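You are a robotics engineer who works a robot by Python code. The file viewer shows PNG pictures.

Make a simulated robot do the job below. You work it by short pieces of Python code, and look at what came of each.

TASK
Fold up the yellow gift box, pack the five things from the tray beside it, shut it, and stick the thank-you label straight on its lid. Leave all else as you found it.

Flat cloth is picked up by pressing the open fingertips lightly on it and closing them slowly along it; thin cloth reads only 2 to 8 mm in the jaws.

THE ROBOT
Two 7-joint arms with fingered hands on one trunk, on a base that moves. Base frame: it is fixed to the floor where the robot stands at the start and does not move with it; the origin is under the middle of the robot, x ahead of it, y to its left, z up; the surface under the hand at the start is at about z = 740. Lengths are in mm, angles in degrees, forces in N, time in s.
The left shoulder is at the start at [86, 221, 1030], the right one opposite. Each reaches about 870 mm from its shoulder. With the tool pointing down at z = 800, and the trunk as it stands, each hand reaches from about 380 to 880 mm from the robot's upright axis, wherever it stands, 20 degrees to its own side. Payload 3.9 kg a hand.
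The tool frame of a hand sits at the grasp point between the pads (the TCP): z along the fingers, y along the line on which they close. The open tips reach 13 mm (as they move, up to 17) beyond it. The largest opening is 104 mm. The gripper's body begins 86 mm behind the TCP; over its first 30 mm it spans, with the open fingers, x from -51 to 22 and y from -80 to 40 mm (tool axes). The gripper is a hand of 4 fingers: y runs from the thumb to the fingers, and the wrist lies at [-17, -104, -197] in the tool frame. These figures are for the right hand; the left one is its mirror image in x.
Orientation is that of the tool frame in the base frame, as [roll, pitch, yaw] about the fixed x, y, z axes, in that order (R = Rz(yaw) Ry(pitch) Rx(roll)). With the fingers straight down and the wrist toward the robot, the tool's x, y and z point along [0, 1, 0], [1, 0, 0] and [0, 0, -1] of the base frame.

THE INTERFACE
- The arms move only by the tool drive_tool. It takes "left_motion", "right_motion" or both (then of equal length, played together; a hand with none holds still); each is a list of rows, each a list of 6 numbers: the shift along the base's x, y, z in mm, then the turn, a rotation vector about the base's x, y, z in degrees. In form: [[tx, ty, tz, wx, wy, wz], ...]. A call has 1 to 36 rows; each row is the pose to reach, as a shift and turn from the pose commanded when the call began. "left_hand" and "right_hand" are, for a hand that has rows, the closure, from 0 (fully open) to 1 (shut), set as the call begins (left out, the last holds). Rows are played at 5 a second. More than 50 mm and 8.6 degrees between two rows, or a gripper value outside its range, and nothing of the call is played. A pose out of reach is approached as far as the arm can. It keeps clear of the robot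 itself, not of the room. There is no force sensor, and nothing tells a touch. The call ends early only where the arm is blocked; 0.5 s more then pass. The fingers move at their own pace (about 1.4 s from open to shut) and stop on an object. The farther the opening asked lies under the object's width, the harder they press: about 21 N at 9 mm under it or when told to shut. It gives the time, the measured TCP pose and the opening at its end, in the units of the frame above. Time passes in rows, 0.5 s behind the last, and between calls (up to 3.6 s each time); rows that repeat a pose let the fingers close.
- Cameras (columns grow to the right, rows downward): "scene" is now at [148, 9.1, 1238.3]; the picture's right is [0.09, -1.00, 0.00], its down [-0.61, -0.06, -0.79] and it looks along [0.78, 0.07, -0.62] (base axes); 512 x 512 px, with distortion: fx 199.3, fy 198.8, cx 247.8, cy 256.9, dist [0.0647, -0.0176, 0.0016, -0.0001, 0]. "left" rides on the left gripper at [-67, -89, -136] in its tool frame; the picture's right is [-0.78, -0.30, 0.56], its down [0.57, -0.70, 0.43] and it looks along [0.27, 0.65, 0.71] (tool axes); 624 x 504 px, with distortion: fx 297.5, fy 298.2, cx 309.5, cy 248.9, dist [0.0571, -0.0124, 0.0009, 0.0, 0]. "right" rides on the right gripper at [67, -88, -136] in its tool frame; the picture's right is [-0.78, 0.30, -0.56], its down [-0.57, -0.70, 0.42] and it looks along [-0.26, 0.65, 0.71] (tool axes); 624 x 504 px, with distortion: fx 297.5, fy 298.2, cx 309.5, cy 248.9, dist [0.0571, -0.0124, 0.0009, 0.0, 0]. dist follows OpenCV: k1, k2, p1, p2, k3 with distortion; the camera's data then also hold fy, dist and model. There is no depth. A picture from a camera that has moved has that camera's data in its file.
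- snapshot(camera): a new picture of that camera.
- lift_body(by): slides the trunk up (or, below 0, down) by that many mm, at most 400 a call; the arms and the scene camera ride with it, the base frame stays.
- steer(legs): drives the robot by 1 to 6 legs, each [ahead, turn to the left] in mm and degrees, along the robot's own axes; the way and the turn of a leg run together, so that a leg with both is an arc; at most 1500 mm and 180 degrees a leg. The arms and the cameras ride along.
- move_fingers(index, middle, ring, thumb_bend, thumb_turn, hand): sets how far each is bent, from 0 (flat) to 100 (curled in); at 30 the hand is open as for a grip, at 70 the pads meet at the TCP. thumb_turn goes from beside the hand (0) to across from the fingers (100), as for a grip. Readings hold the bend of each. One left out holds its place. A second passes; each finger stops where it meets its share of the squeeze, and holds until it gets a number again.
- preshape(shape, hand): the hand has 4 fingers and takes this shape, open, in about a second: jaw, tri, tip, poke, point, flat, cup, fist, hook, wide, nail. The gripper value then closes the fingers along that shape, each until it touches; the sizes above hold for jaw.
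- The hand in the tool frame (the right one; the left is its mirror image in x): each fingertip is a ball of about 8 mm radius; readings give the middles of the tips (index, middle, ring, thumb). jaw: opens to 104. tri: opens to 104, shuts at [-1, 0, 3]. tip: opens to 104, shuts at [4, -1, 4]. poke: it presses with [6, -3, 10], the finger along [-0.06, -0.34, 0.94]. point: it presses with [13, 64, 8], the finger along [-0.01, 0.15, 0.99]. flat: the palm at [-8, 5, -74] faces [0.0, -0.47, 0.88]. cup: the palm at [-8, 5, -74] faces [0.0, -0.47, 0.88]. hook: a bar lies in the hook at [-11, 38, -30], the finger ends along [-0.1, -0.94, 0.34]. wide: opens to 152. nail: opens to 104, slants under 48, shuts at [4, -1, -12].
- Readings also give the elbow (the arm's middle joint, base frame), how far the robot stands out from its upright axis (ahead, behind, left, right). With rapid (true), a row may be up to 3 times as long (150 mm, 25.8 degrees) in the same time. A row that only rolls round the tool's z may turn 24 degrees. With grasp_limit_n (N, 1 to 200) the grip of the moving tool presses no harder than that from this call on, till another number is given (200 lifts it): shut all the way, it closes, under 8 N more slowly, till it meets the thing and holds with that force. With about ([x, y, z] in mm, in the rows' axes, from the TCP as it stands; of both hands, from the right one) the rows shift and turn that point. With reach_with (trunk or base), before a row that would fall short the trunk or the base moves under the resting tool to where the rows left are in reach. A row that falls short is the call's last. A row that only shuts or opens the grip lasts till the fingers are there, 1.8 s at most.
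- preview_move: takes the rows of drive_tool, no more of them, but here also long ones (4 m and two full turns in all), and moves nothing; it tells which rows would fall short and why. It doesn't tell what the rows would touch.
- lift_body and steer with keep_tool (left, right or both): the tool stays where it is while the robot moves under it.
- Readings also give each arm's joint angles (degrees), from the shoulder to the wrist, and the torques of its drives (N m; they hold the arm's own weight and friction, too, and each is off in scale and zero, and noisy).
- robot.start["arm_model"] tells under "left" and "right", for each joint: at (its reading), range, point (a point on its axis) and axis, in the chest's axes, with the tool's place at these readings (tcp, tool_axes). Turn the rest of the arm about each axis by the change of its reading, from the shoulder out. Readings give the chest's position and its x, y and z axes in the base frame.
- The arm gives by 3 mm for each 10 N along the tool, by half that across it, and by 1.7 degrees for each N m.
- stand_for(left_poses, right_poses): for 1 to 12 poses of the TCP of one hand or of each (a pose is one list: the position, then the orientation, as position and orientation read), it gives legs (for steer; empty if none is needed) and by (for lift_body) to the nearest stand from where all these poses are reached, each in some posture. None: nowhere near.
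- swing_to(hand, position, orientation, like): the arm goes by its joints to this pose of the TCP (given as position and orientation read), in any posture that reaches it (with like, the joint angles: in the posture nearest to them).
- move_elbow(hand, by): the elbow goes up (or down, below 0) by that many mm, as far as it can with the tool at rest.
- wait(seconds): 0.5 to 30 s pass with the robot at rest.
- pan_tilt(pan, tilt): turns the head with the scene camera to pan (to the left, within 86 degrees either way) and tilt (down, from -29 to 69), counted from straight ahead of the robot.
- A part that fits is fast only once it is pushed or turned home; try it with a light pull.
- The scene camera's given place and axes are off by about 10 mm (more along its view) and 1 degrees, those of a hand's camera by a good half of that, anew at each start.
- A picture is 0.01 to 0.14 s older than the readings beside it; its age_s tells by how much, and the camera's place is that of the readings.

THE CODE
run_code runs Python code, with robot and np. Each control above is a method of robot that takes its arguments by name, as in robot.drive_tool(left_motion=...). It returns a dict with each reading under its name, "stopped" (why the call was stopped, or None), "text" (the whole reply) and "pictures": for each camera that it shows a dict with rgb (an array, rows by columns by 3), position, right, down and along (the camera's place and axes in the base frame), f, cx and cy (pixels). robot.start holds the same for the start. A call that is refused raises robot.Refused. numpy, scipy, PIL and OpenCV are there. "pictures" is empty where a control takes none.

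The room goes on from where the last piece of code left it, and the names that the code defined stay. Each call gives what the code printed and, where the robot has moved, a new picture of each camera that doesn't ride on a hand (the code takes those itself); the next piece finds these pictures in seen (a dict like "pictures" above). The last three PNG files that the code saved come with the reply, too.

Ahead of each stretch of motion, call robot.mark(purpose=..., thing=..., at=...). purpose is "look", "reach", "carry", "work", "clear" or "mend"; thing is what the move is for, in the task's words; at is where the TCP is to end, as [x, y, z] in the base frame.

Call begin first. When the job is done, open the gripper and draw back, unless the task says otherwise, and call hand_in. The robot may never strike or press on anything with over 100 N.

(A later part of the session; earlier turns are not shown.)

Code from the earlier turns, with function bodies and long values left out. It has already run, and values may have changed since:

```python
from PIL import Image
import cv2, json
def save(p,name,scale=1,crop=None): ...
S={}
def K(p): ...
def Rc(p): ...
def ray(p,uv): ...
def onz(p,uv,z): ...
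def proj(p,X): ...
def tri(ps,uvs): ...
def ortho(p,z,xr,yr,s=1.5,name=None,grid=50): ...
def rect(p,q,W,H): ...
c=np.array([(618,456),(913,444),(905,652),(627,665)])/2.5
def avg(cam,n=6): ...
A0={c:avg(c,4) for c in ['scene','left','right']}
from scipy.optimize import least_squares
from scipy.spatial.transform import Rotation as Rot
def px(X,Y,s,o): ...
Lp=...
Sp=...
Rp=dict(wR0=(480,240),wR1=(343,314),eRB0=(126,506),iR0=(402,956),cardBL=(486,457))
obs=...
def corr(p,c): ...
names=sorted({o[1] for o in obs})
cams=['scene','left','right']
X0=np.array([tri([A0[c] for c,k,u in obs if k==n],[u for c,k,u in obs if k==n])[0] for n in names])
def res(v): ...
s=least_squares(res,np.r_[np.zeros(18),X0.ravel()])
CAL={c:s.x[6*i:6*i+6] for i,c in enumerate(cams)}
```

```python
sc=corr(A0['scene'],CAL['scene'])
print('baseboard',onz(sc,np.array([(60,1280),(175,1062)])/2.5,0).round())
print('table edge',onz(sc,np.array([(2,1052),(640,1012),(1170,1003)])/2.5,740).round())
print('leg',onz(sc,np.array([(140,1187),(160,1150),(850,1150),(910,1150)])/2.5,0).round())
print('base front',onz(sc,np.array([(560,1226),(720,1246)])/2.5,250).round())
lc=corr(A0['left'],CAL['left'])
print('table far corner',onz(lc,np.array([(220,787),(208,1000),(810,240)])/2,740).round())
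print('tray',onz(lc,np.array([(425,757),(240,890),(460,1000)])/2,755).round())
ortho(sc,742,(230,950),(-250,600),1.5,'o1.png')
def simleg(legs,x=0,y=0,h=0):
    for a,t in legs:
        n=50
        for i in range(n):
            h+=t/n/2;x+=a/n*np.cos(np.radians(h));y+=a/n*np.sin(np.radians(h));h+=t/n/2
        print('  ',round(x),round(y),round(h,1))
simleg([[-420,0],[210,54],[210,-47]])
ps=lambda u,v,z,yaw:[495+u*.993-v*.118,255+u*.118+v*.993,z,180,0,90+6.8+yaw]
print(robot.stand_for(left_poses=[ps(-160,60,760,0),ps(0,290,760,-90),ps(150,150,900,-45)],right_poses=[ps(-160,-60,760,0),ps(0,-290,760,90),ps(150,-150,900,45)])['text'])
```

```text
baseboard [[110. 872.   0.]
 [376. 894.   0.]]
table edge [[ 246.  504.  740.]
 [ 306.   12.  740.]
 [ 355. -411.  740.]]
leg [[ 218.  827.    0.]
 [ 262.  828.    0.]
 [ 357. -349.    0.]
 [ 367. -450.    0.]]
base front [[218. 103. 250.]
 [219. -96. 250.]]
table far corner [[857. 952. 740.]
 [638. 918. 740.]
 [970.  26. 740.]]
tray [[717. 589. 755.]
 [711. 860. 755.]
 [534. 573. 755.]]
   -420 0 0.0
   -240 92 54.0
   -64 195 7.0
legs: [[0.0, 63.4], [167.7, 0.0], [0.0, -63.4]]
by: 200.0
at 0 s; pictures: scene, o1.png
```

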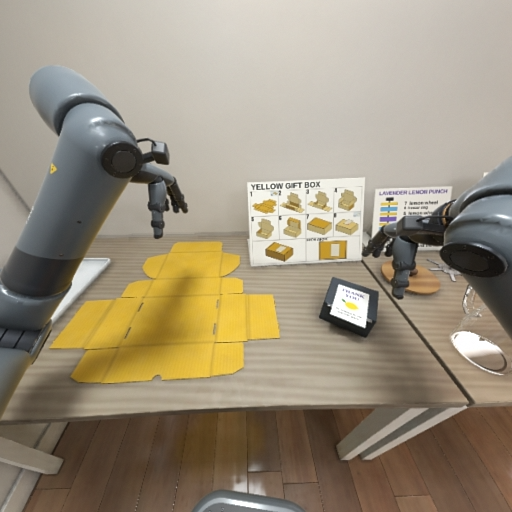

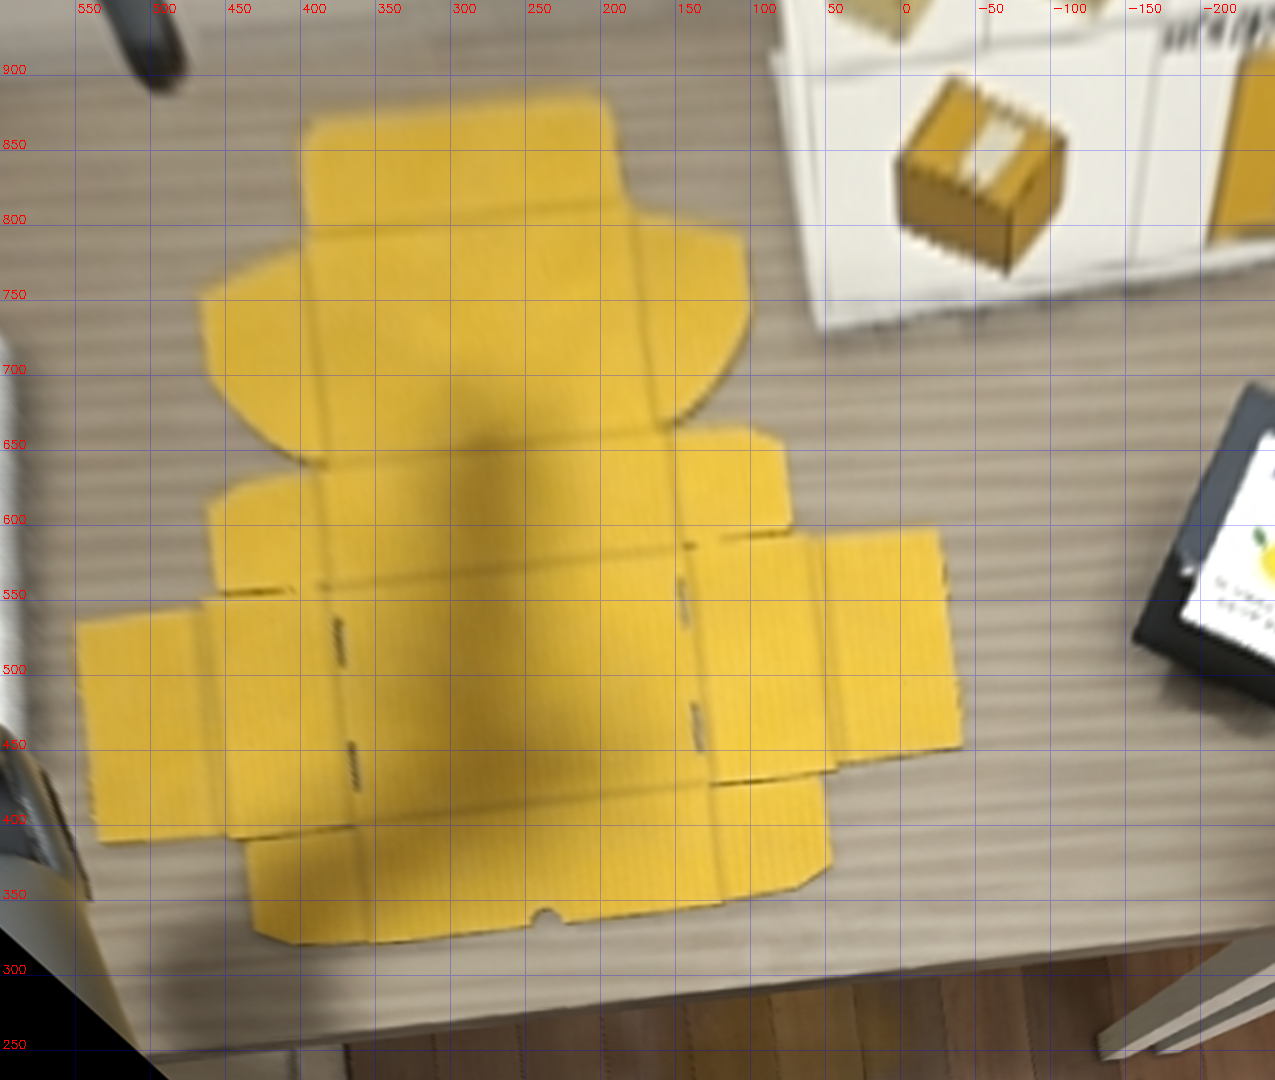

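```python
AM=robot.start['arm_model']
def rot(ax,deg): 
    ax=np.array(ax,float);return Rot.from_rotvec(ax/np.linalg.norm(ax)*np.radians(deg)).as_matrix()
_AX={h:np.array(AM[h]['axis'])/np.linalg.norm(AM[h]['axis'],axis=1)[:,None] for h in AM}
def _r(a,t):
    x,y,z=a;c=np.cos(t);s=np.sin(t);C=1-c
    return np.array([[c+x*x*C,x*y*C-z*s,x*z*C+y*s],[y*x*C+z*s,c+y*y*C,y*z*C-x*s],[z*x*C-y*s,z*y*C+x*s,c+z*z*C]])
def fk(h,q):
    m=AM[h];R=np.eye(3);t=np.zeros(3);P=[];Ax=[]
    for i in range(7):
        p=np.array(m['point'][i]);P.append(R@p+t);Ax.append(R@_AX[h][i])
        Ri=_r(_AX[h][i],np.radians(q[i]-m['at'][i]));t=R@(p-Ri@p)+t;R=R@Ri
    return R@np.array(m['tcp'])+t,R@np.array(m['tool_axes']).T,np.array(P),np.array(Ax)
def ik(h,p,R,q0,it=80,margin=3):
    q=np.array(q0,float);rg=np.array(AM[h]['range']);lo=rg[:,0]+margin;hi=rg[:,1]-margin
    for k in range(it):
        pp,RR,P,Ax=fk(h,q);e=np.r_[p-pp,Rot.from_matrix(R@RR.T).as_rotvec()*200]
        if np.linalg.norm(e)<.3: break
        J=np.r_[np.cross(Ax,pp-P).T,Ax.T*200];w=np.ones(7)
        for _ in range(3):
            Jw=J*w;dq=np.degrees(w*(Jw.T@np.linalg.solve(Jw@Jw.T+100*np.eye(6),e)))
            bad=((q<=lo)&(dq<0))|((q>=hi)&(dq>0))
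            if not bad.any():break
            w[bad]=0
        dq*=min(1,15/max(1e-6,np.abs(dq).max()));q=np.clip(q+dq,lo,hi)
    return q,np.linalg.norm(e)
RD=np.array([[0,1,0],[1,0,0],[0,0,-1.]])
def Rz(a):return rot([0,0,1],a)
def Ry(a):return rot([0,1,0],a)
def Rx(a):return rot([1,0,0],a)
q0=robot.start['right_joint angles']
for dz in (0,120,220):
  print('trunk',dz)
  for nm,u,v,z in [('front',-160,-30,755),('centre',0,-40,755),('side',0,-290,755),('backear',120,-200,755),('lidtop',90,-110,1000)]:
    o=[]
    for yaw in (-90,-45,0,45,90,135,180):
        q=np.array(q0)
        for f in np.linspace(0,1,5): q,e=ik('right',np.array([560+u,v,z-1022-dz]),Rz(yaw*f)@RD,q)
        o.append(f"{yaw}:{e:.0f}(q6 {q[5]:.0f})")
    print('  ',nm,o)
```

```text
trunk 0
   front ['-90:71(q6 -112)', '-45:0(q6 -112)', '0:0(q6 -108)', '45:0(q6 -93)', '90:0(q6 -98)', '135:0(q6 -107)', '180:0(q6 -112)']
   centre ['-90:0(q6 -112)', '-45:0(q6 -112)', '0:0(q6 -91)', '45:0(q6 -67)', '90:0(q6 -71)', '135:0(q6 -96)', '180:0(q6 -112)']
   side ['-90:0(q6 -112)', '-45:0(q6 -105)', '0:0(q6 -79)', '45:0(q6 -72)', '90:0(q6 -92)', '135:0(q6 -112)', '180:0(q6 -111)']
   backear ['-90:0(q6 -112)', '-45:0(q6 -99)', '0:0(q6 -75)', '45:0(q6 -67)', '90:0(q6 -88)', '135:32(q6 -109)', '180:45(q6 -112)']
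   lidtop ['-90:0(q6 -112)', '-45:0(q6 -112)', '0:0(q6 -103)', '45:0(q6 -92)', '90:0(q6 -104)', '135:23(q6 -112)', '180:53(q6 -112)']
trunk 120
   front ['-90:28(q6 -112)', '-45:0(q6 -112)', '0:0(q6 -87)', '45:0(q6 -60)', '90:0(q6 -47)', '135:0(q6 -69)', '180:0(q6 -92)']
   centre ['-90:3(q6 -112)', '-45:0(q6 -103)', '0:0(q6 -76)', '45:0(q6 -50)', '90:0(q6 -55)', '135:0(q6 -85)', '180:0(q6 -105)']
   side ['-90:0(q6 -111)', '-45:0(q6 -88)', '0:0(q6 -62)', '45:0(q6 -53)', '90:0(q6 -78)', '135:0(q6 -103)', '180:0(q6 -112)']
   backear ['-90:0(q6 -98)', '-45:0(q6 -84)', '0:0(q6 -60)', '45:0(q6 -52)', '90:2(q6 -79)', '135:49(q6 -97)', '180:64(q6 -106)']
   lidtop ['-90:0(q6 -112)', '-45:0(q6 -112)', '0:0(q6 -93)', '45:0(q6 -80)', '90:0(q6 -93)', '135:4(q6 -112)', '180:32(q6 -112)']
trunk 220
   front ['-90:0(q6 -112)', '-45:0(q6 -96)', '0:0(q6 -71)', '45:0(q6 -44)', '90:0(q6 -23)', '135:0(q6 -51)', '180:0(q6 -77)']
   centre ['-90:0(q6 -101)', '-45:0(q6 -88)', '0:0(q6 -63)', '45:0(q6 -36)', '90:0(q6 -43)', '135:1(q6 -84)', '180:29(q6 -96)']
   side ['-90:0(q6 -95)', '-45:0(q6 -73)', '0:0(q6 -48)', '45:0(q6 -37)', '90:0(q6 -69)', '135:3(q6 -94)', '180:8(q6 -99)']
   backear ['-90:16(q6 -74)', '-45:0(q6 -68)', '0:0(q6 -46)', '45:0(q6 -40)', '90:36(q6 -70)', '135:78(q6 -87)', '180:92(q6 -96)']
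   lidtop ['-90:0(q6 -112)', '-45:0(q6 -108)', '0:0(q6 -83)', '45:0(q6 -68)', '90:0(q6 -83)', '135:6(q6 -108)', '180:34(q6 -112)']
at 0 s; pictures: none, as the robot has not moved
```

```python
LOG=[]
def st(r,keys=('position','orientation','width','bend')):
    global LAST
    LAST=r
    s=f"t={r.get('time_s')} stop={r['stopped']}"
    for h in ('left','right'):
        s+=f"\n {h}: "+' '.join(f"{k}={r[h+'_'+k]}" for k in keys)
    print(s)
def snap(tag,n=3,cams=('scene','left','right')):
    d={c:avg(c,n) for c in cams};d['r']={k:v for k,v in LAST.items() if k!='pictures'};d['tag']=tag;LOG.append(d);return d
LAST=robot.start
LOG.append(dict(A0,tag='start',r={k:v for k,v in robot.start.items() if k!='pictures'}))
robot.mark(purpose='reach',thing='yellow gift box',at=[495,490,1120])
st(robot.lift_body(by=100))
snap('up')
r=robot.steer(legs=[[-420,0],[210,54]]);st(r);print(r['robot x, y, heading'],r['chest position'])
d=snap('mid')
save(d['scene'],'s.png',2.5);save(d['left'],'l.png',2);save(d['right'],'r.png',2)
```

```text
t=1.8 stop=None
 left: position=[560.1, 225.3, 1119.6] orientation=[-179.9, 0.1, 90.1] width=103.6 bend=[30.0, 30.0, 30.0, 30.0, 98.0]
 right: position=[502.3, -229.5, 1055.3] orientation=[-179.9, 0.0, 89.9] width=103.4 bend=[30.0, 30.0, 30.0, 30.0, 98.0]
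t=7.2 stop=None
 left: position=[-103.1, 680.6, 1119.3] orientation=[-180.0, -0.2, 144.8] width=103.6 bend=[30.0, 30.0, 30.0, 30.0, 98.0]
 right: position=[236.0, 370.5, 1055.7] orientation=[-179.9, 0.0, 144.8] width=103.4 bend=[30.0, 30.0, 30.0, 30.0, 98.0]
[-238.5, 93.6, 54.8] [-240.5, 92.2, 1120.3]
at 7 s; pictures: scene, s.png, l.png, r.png
```

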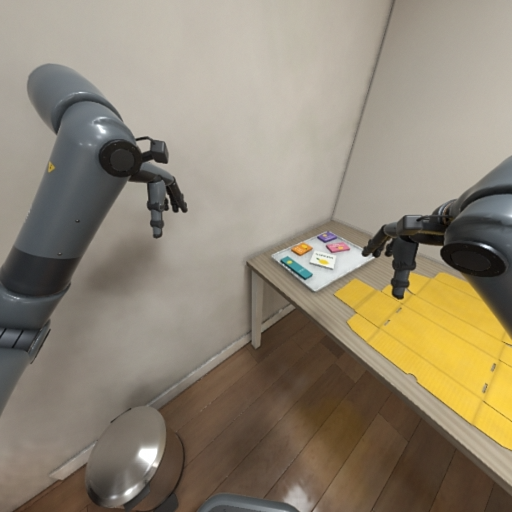

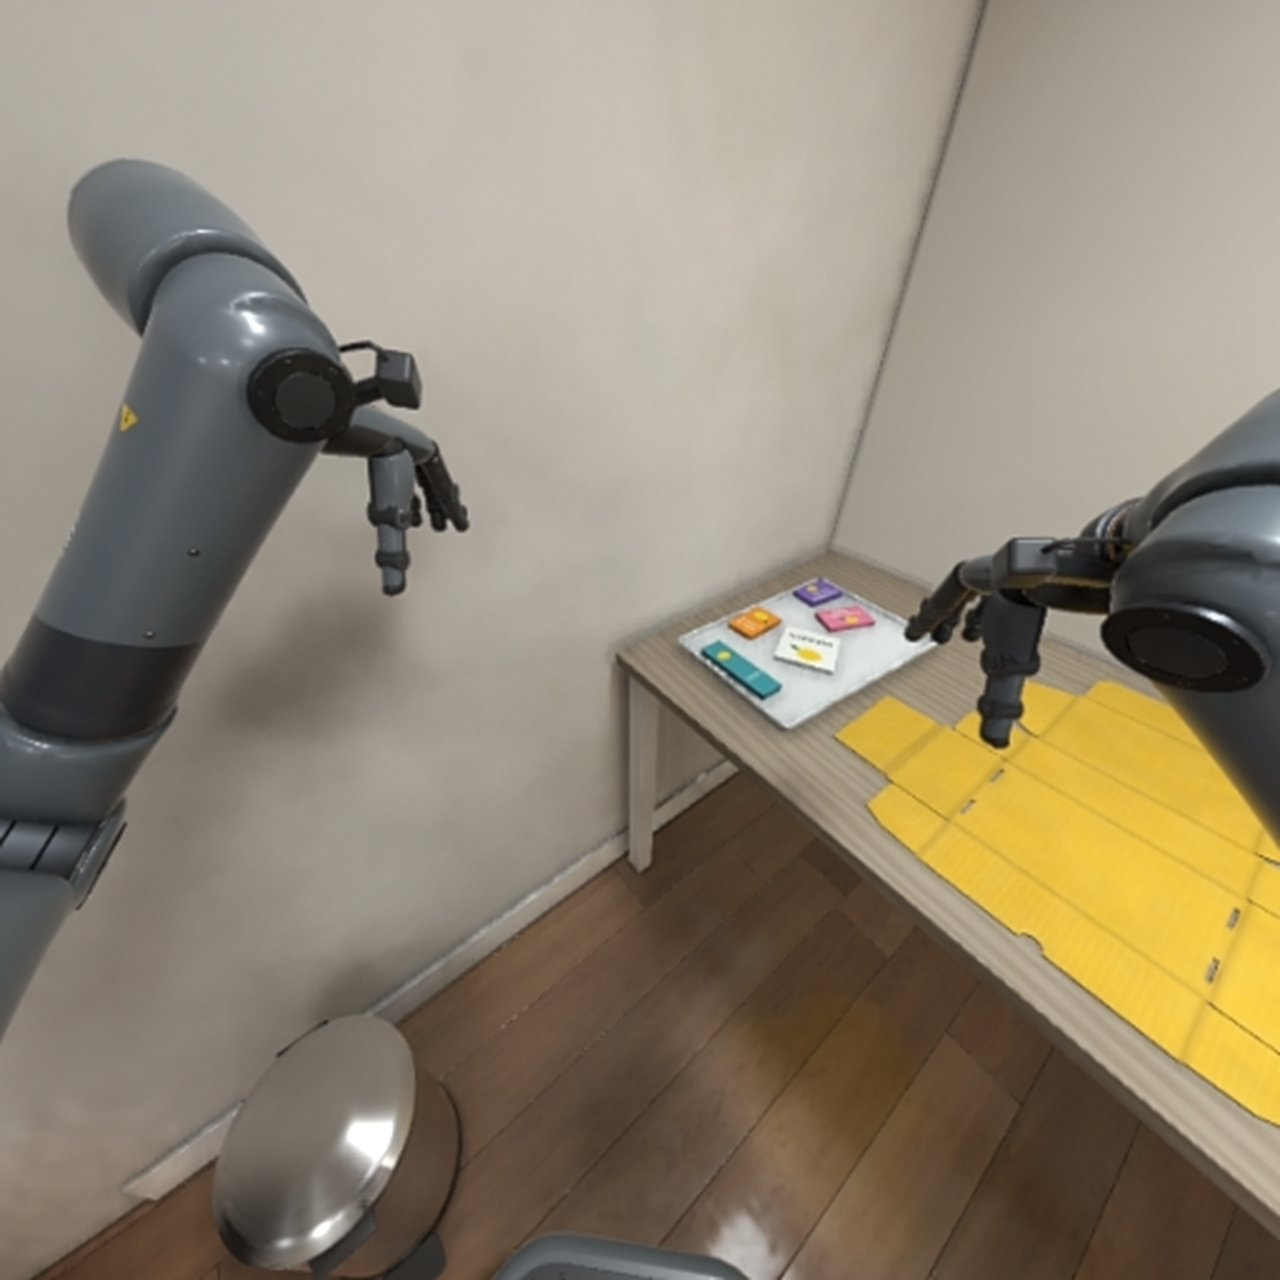

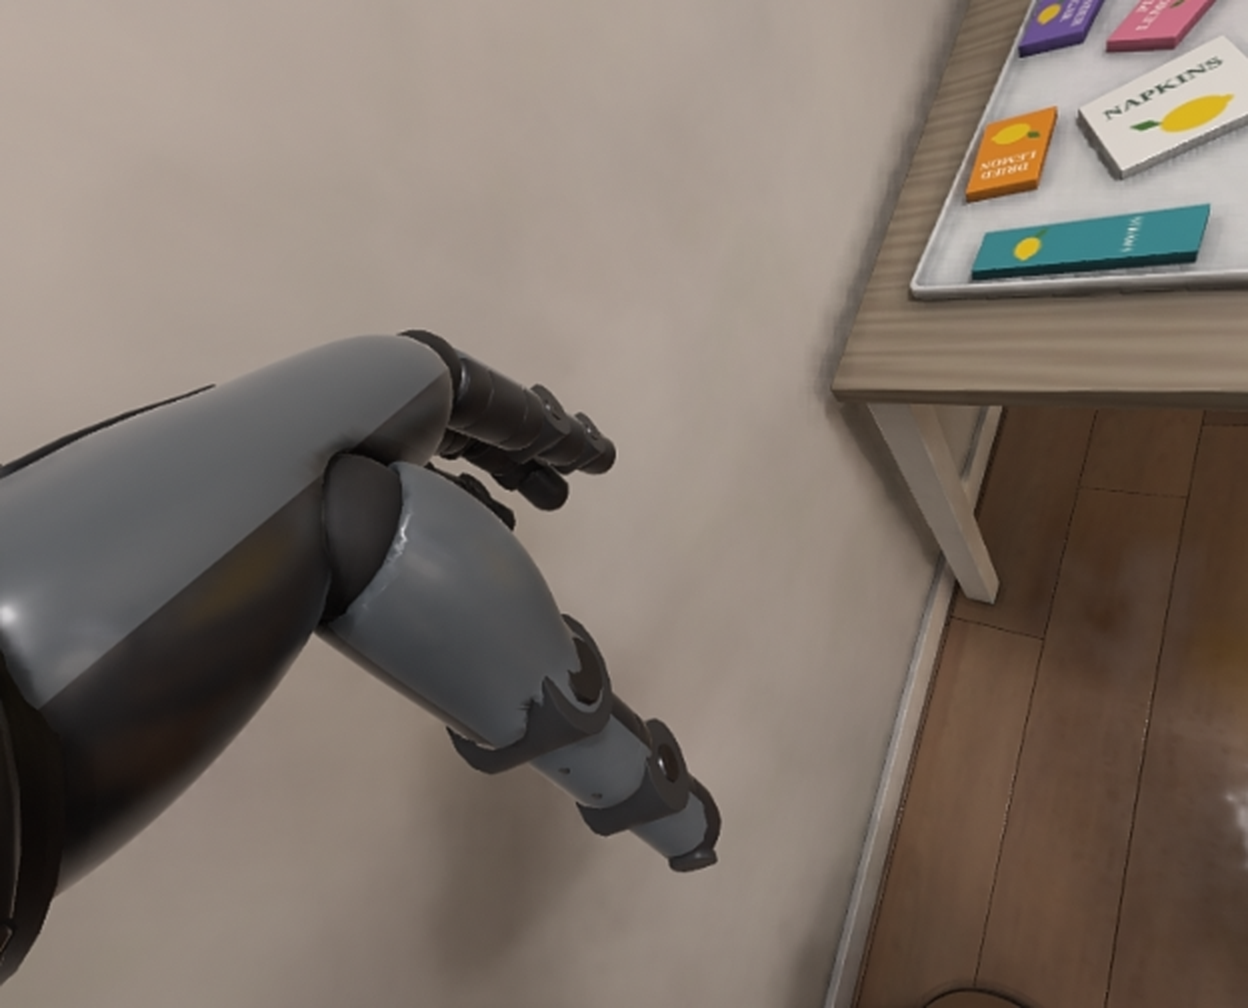

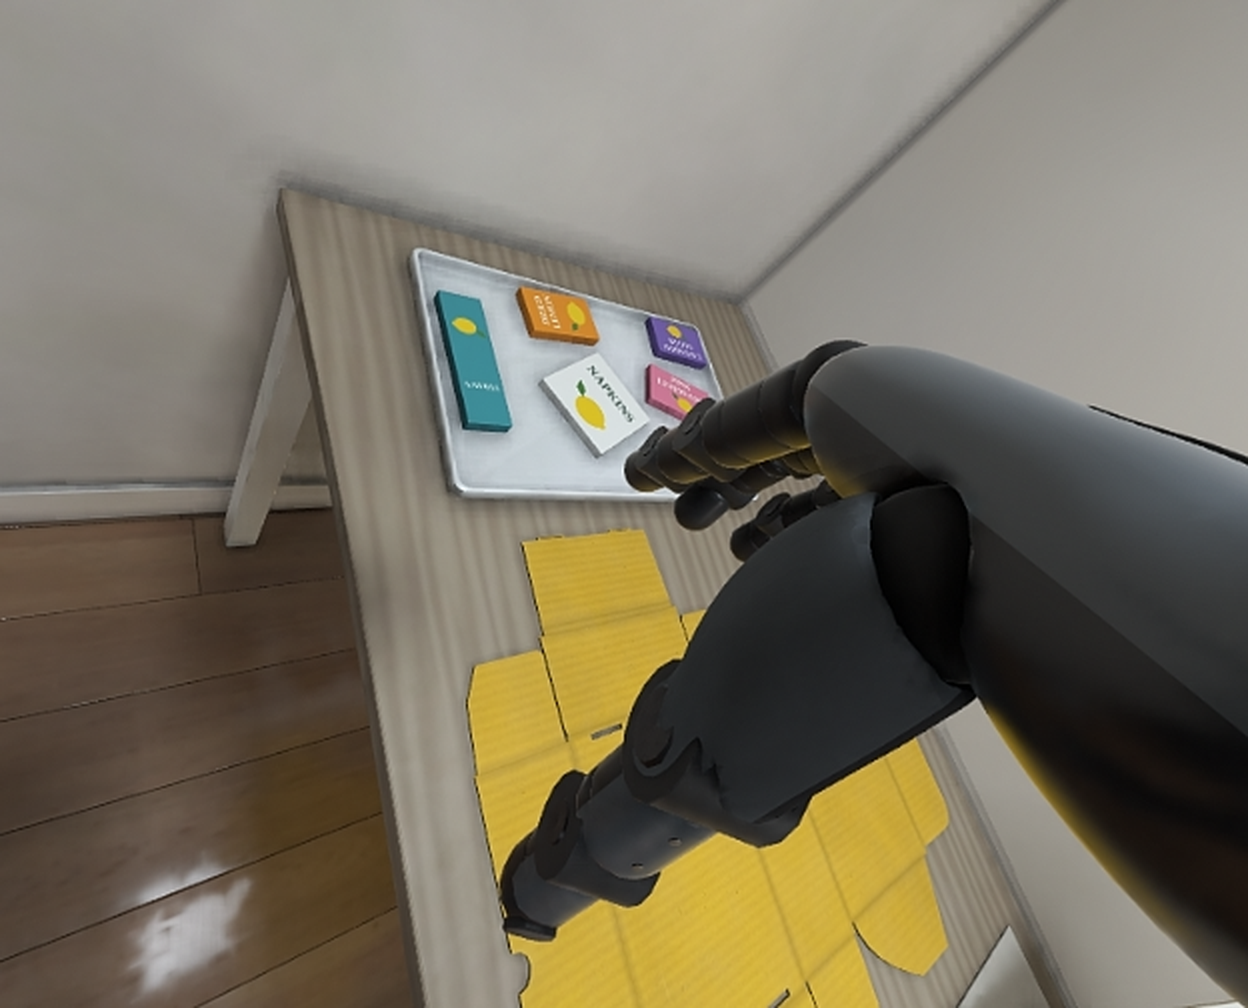

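```python
r=robot.steer(legs=[[212,-48]]);st(r);print(r['robot x, y, heading'],r['chest position'],r['chest axes'])
r=robot.pan_tilt(pan=0,tilt=50);LAST=r
d=snap('stand')
save(d['scene'],'s.png',2.5);save(d['left'],'l.png',2);save(d['right'],'r.png',2)
```

```text
t=9.9 stop=None
 left: position=[460.8, 490.9, 1121.1] orientation=[180.0, 0.0, 97.1] width=103.6 bend=[30.0, 30.0, 30.0, 30.0, 98.0]
 right: position=[457.9, 32.1, 1057.1] orientation=[180.0, -0.1, 97.1] width=103.4 bend=[30.0, 30.0, 30.0, 30.0, 98.0]
[-65.2, 197.3, 7.0] [-67.5, 199.3, 1121.1] [[0.9923, 0.1236, 0.0003], [-0.1236, 0.9923, -0.0003], [-0.0003, 0.0003, 1.0]]
at 11 s; pictures: scene, s.png, l.png, r.png
```

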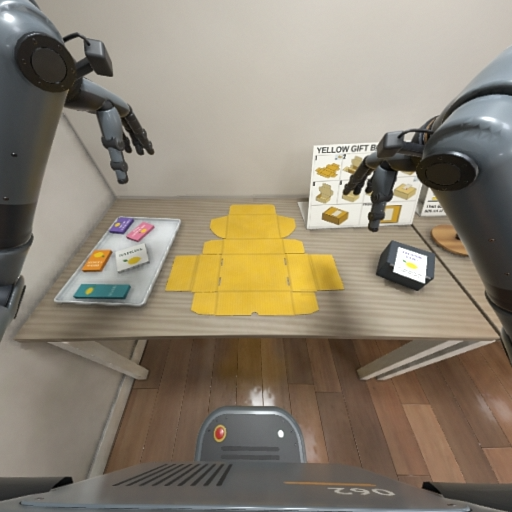

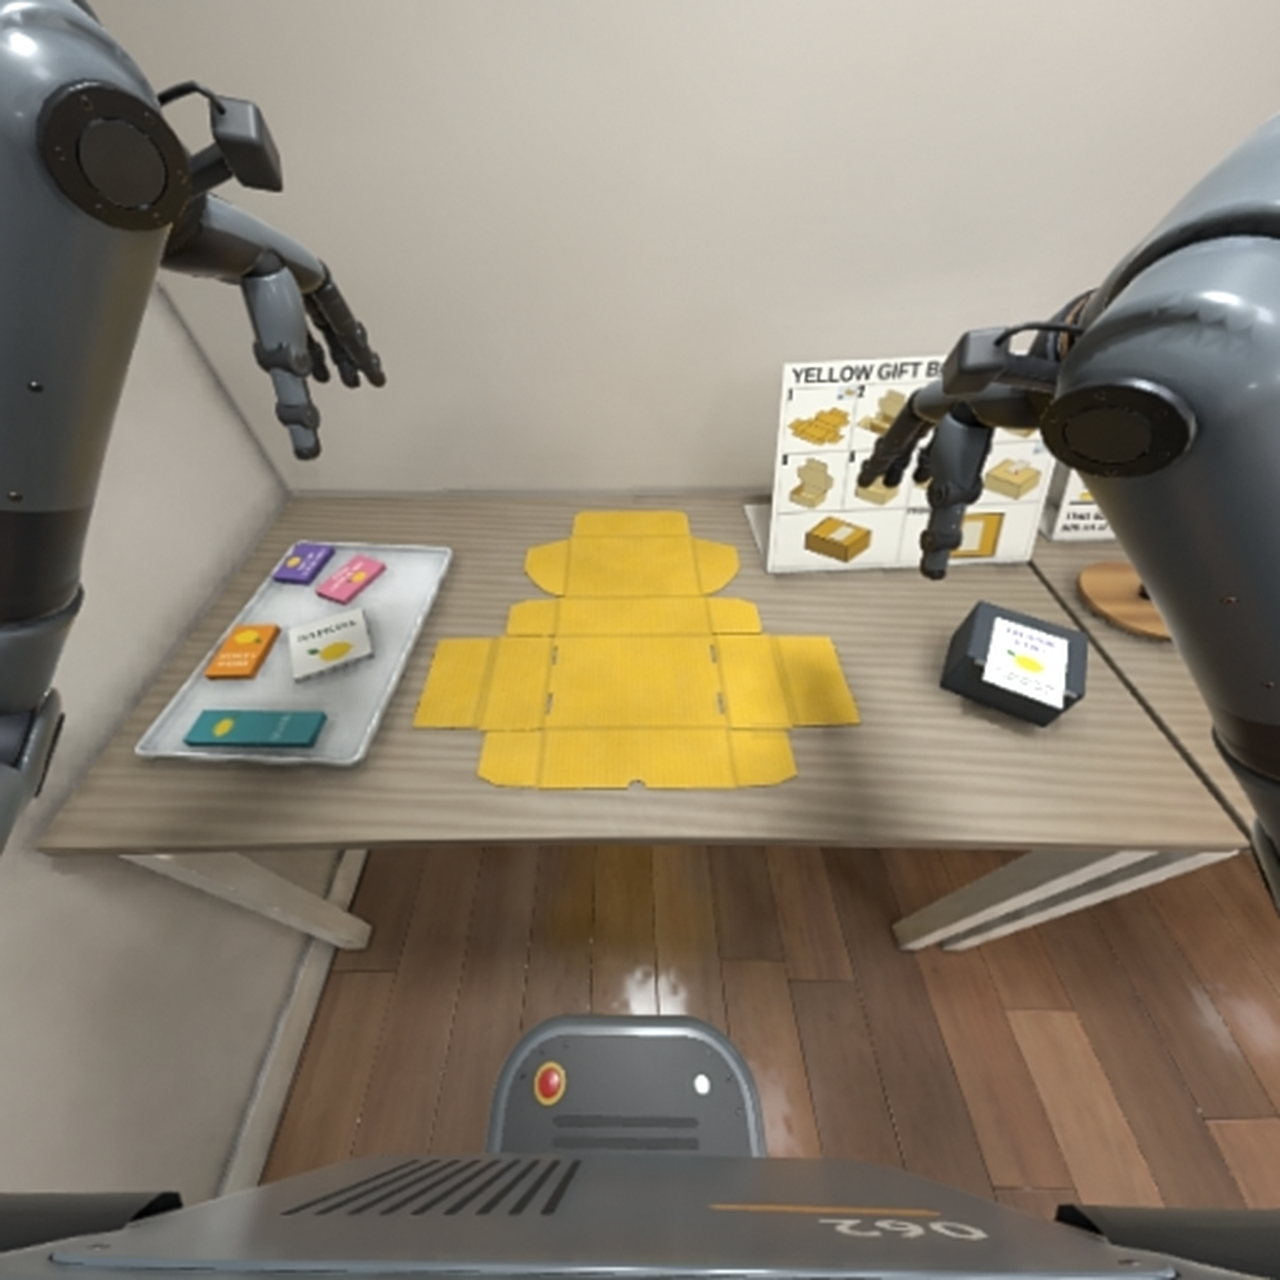

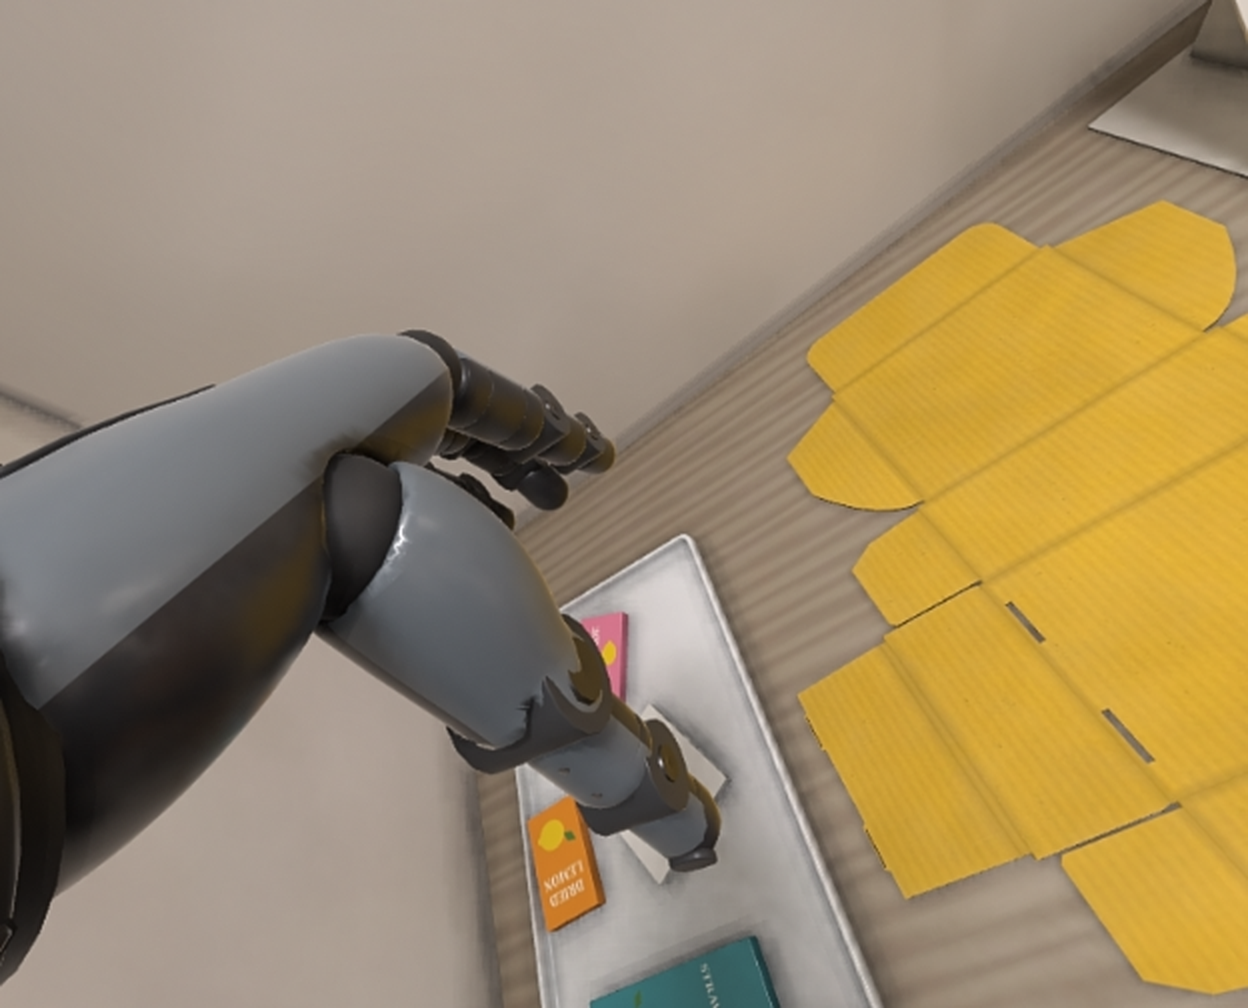

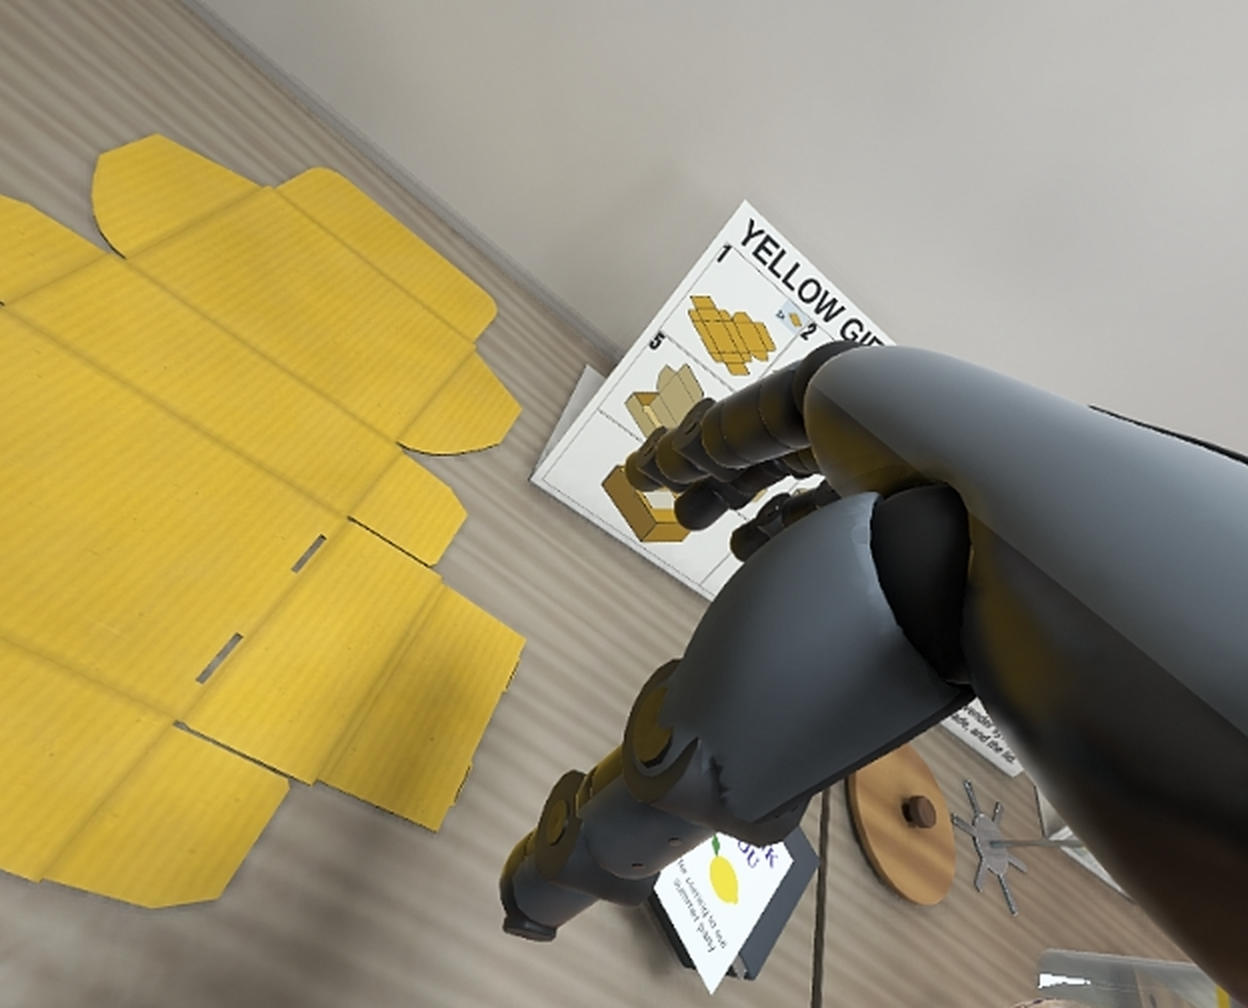

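```python
W0=np.array([494.,257.,740.]);WH=7.0;RW=Rz(WH)
def toW(X): return (np.array(X,float)-W0)@RW
def frW(X): return np.array(X,float)@RW.T+W0
def camW(p,c):
    q=corr(p,CAL[c]);q['position']=toW(q['position'])
    for k in('right','down','along'):q[k]=np.array(q[k])@RW
    return q
def V(i,c): return camW(LOG[i][c],c)
ortho(V(3,'left'),2,(-180,410),(-120,320),2.6,'o1.png',20)
ortho(V(3,'right'),2,(-180,410),(-320,160),2.6,'o2.png',20)
ortho(V(1,'left'),2,(-180,410),(-320,320),2.2,'o3.png',20)
```

```text
at 11 s; pictures: o1.png, o2.png, o3.png
```

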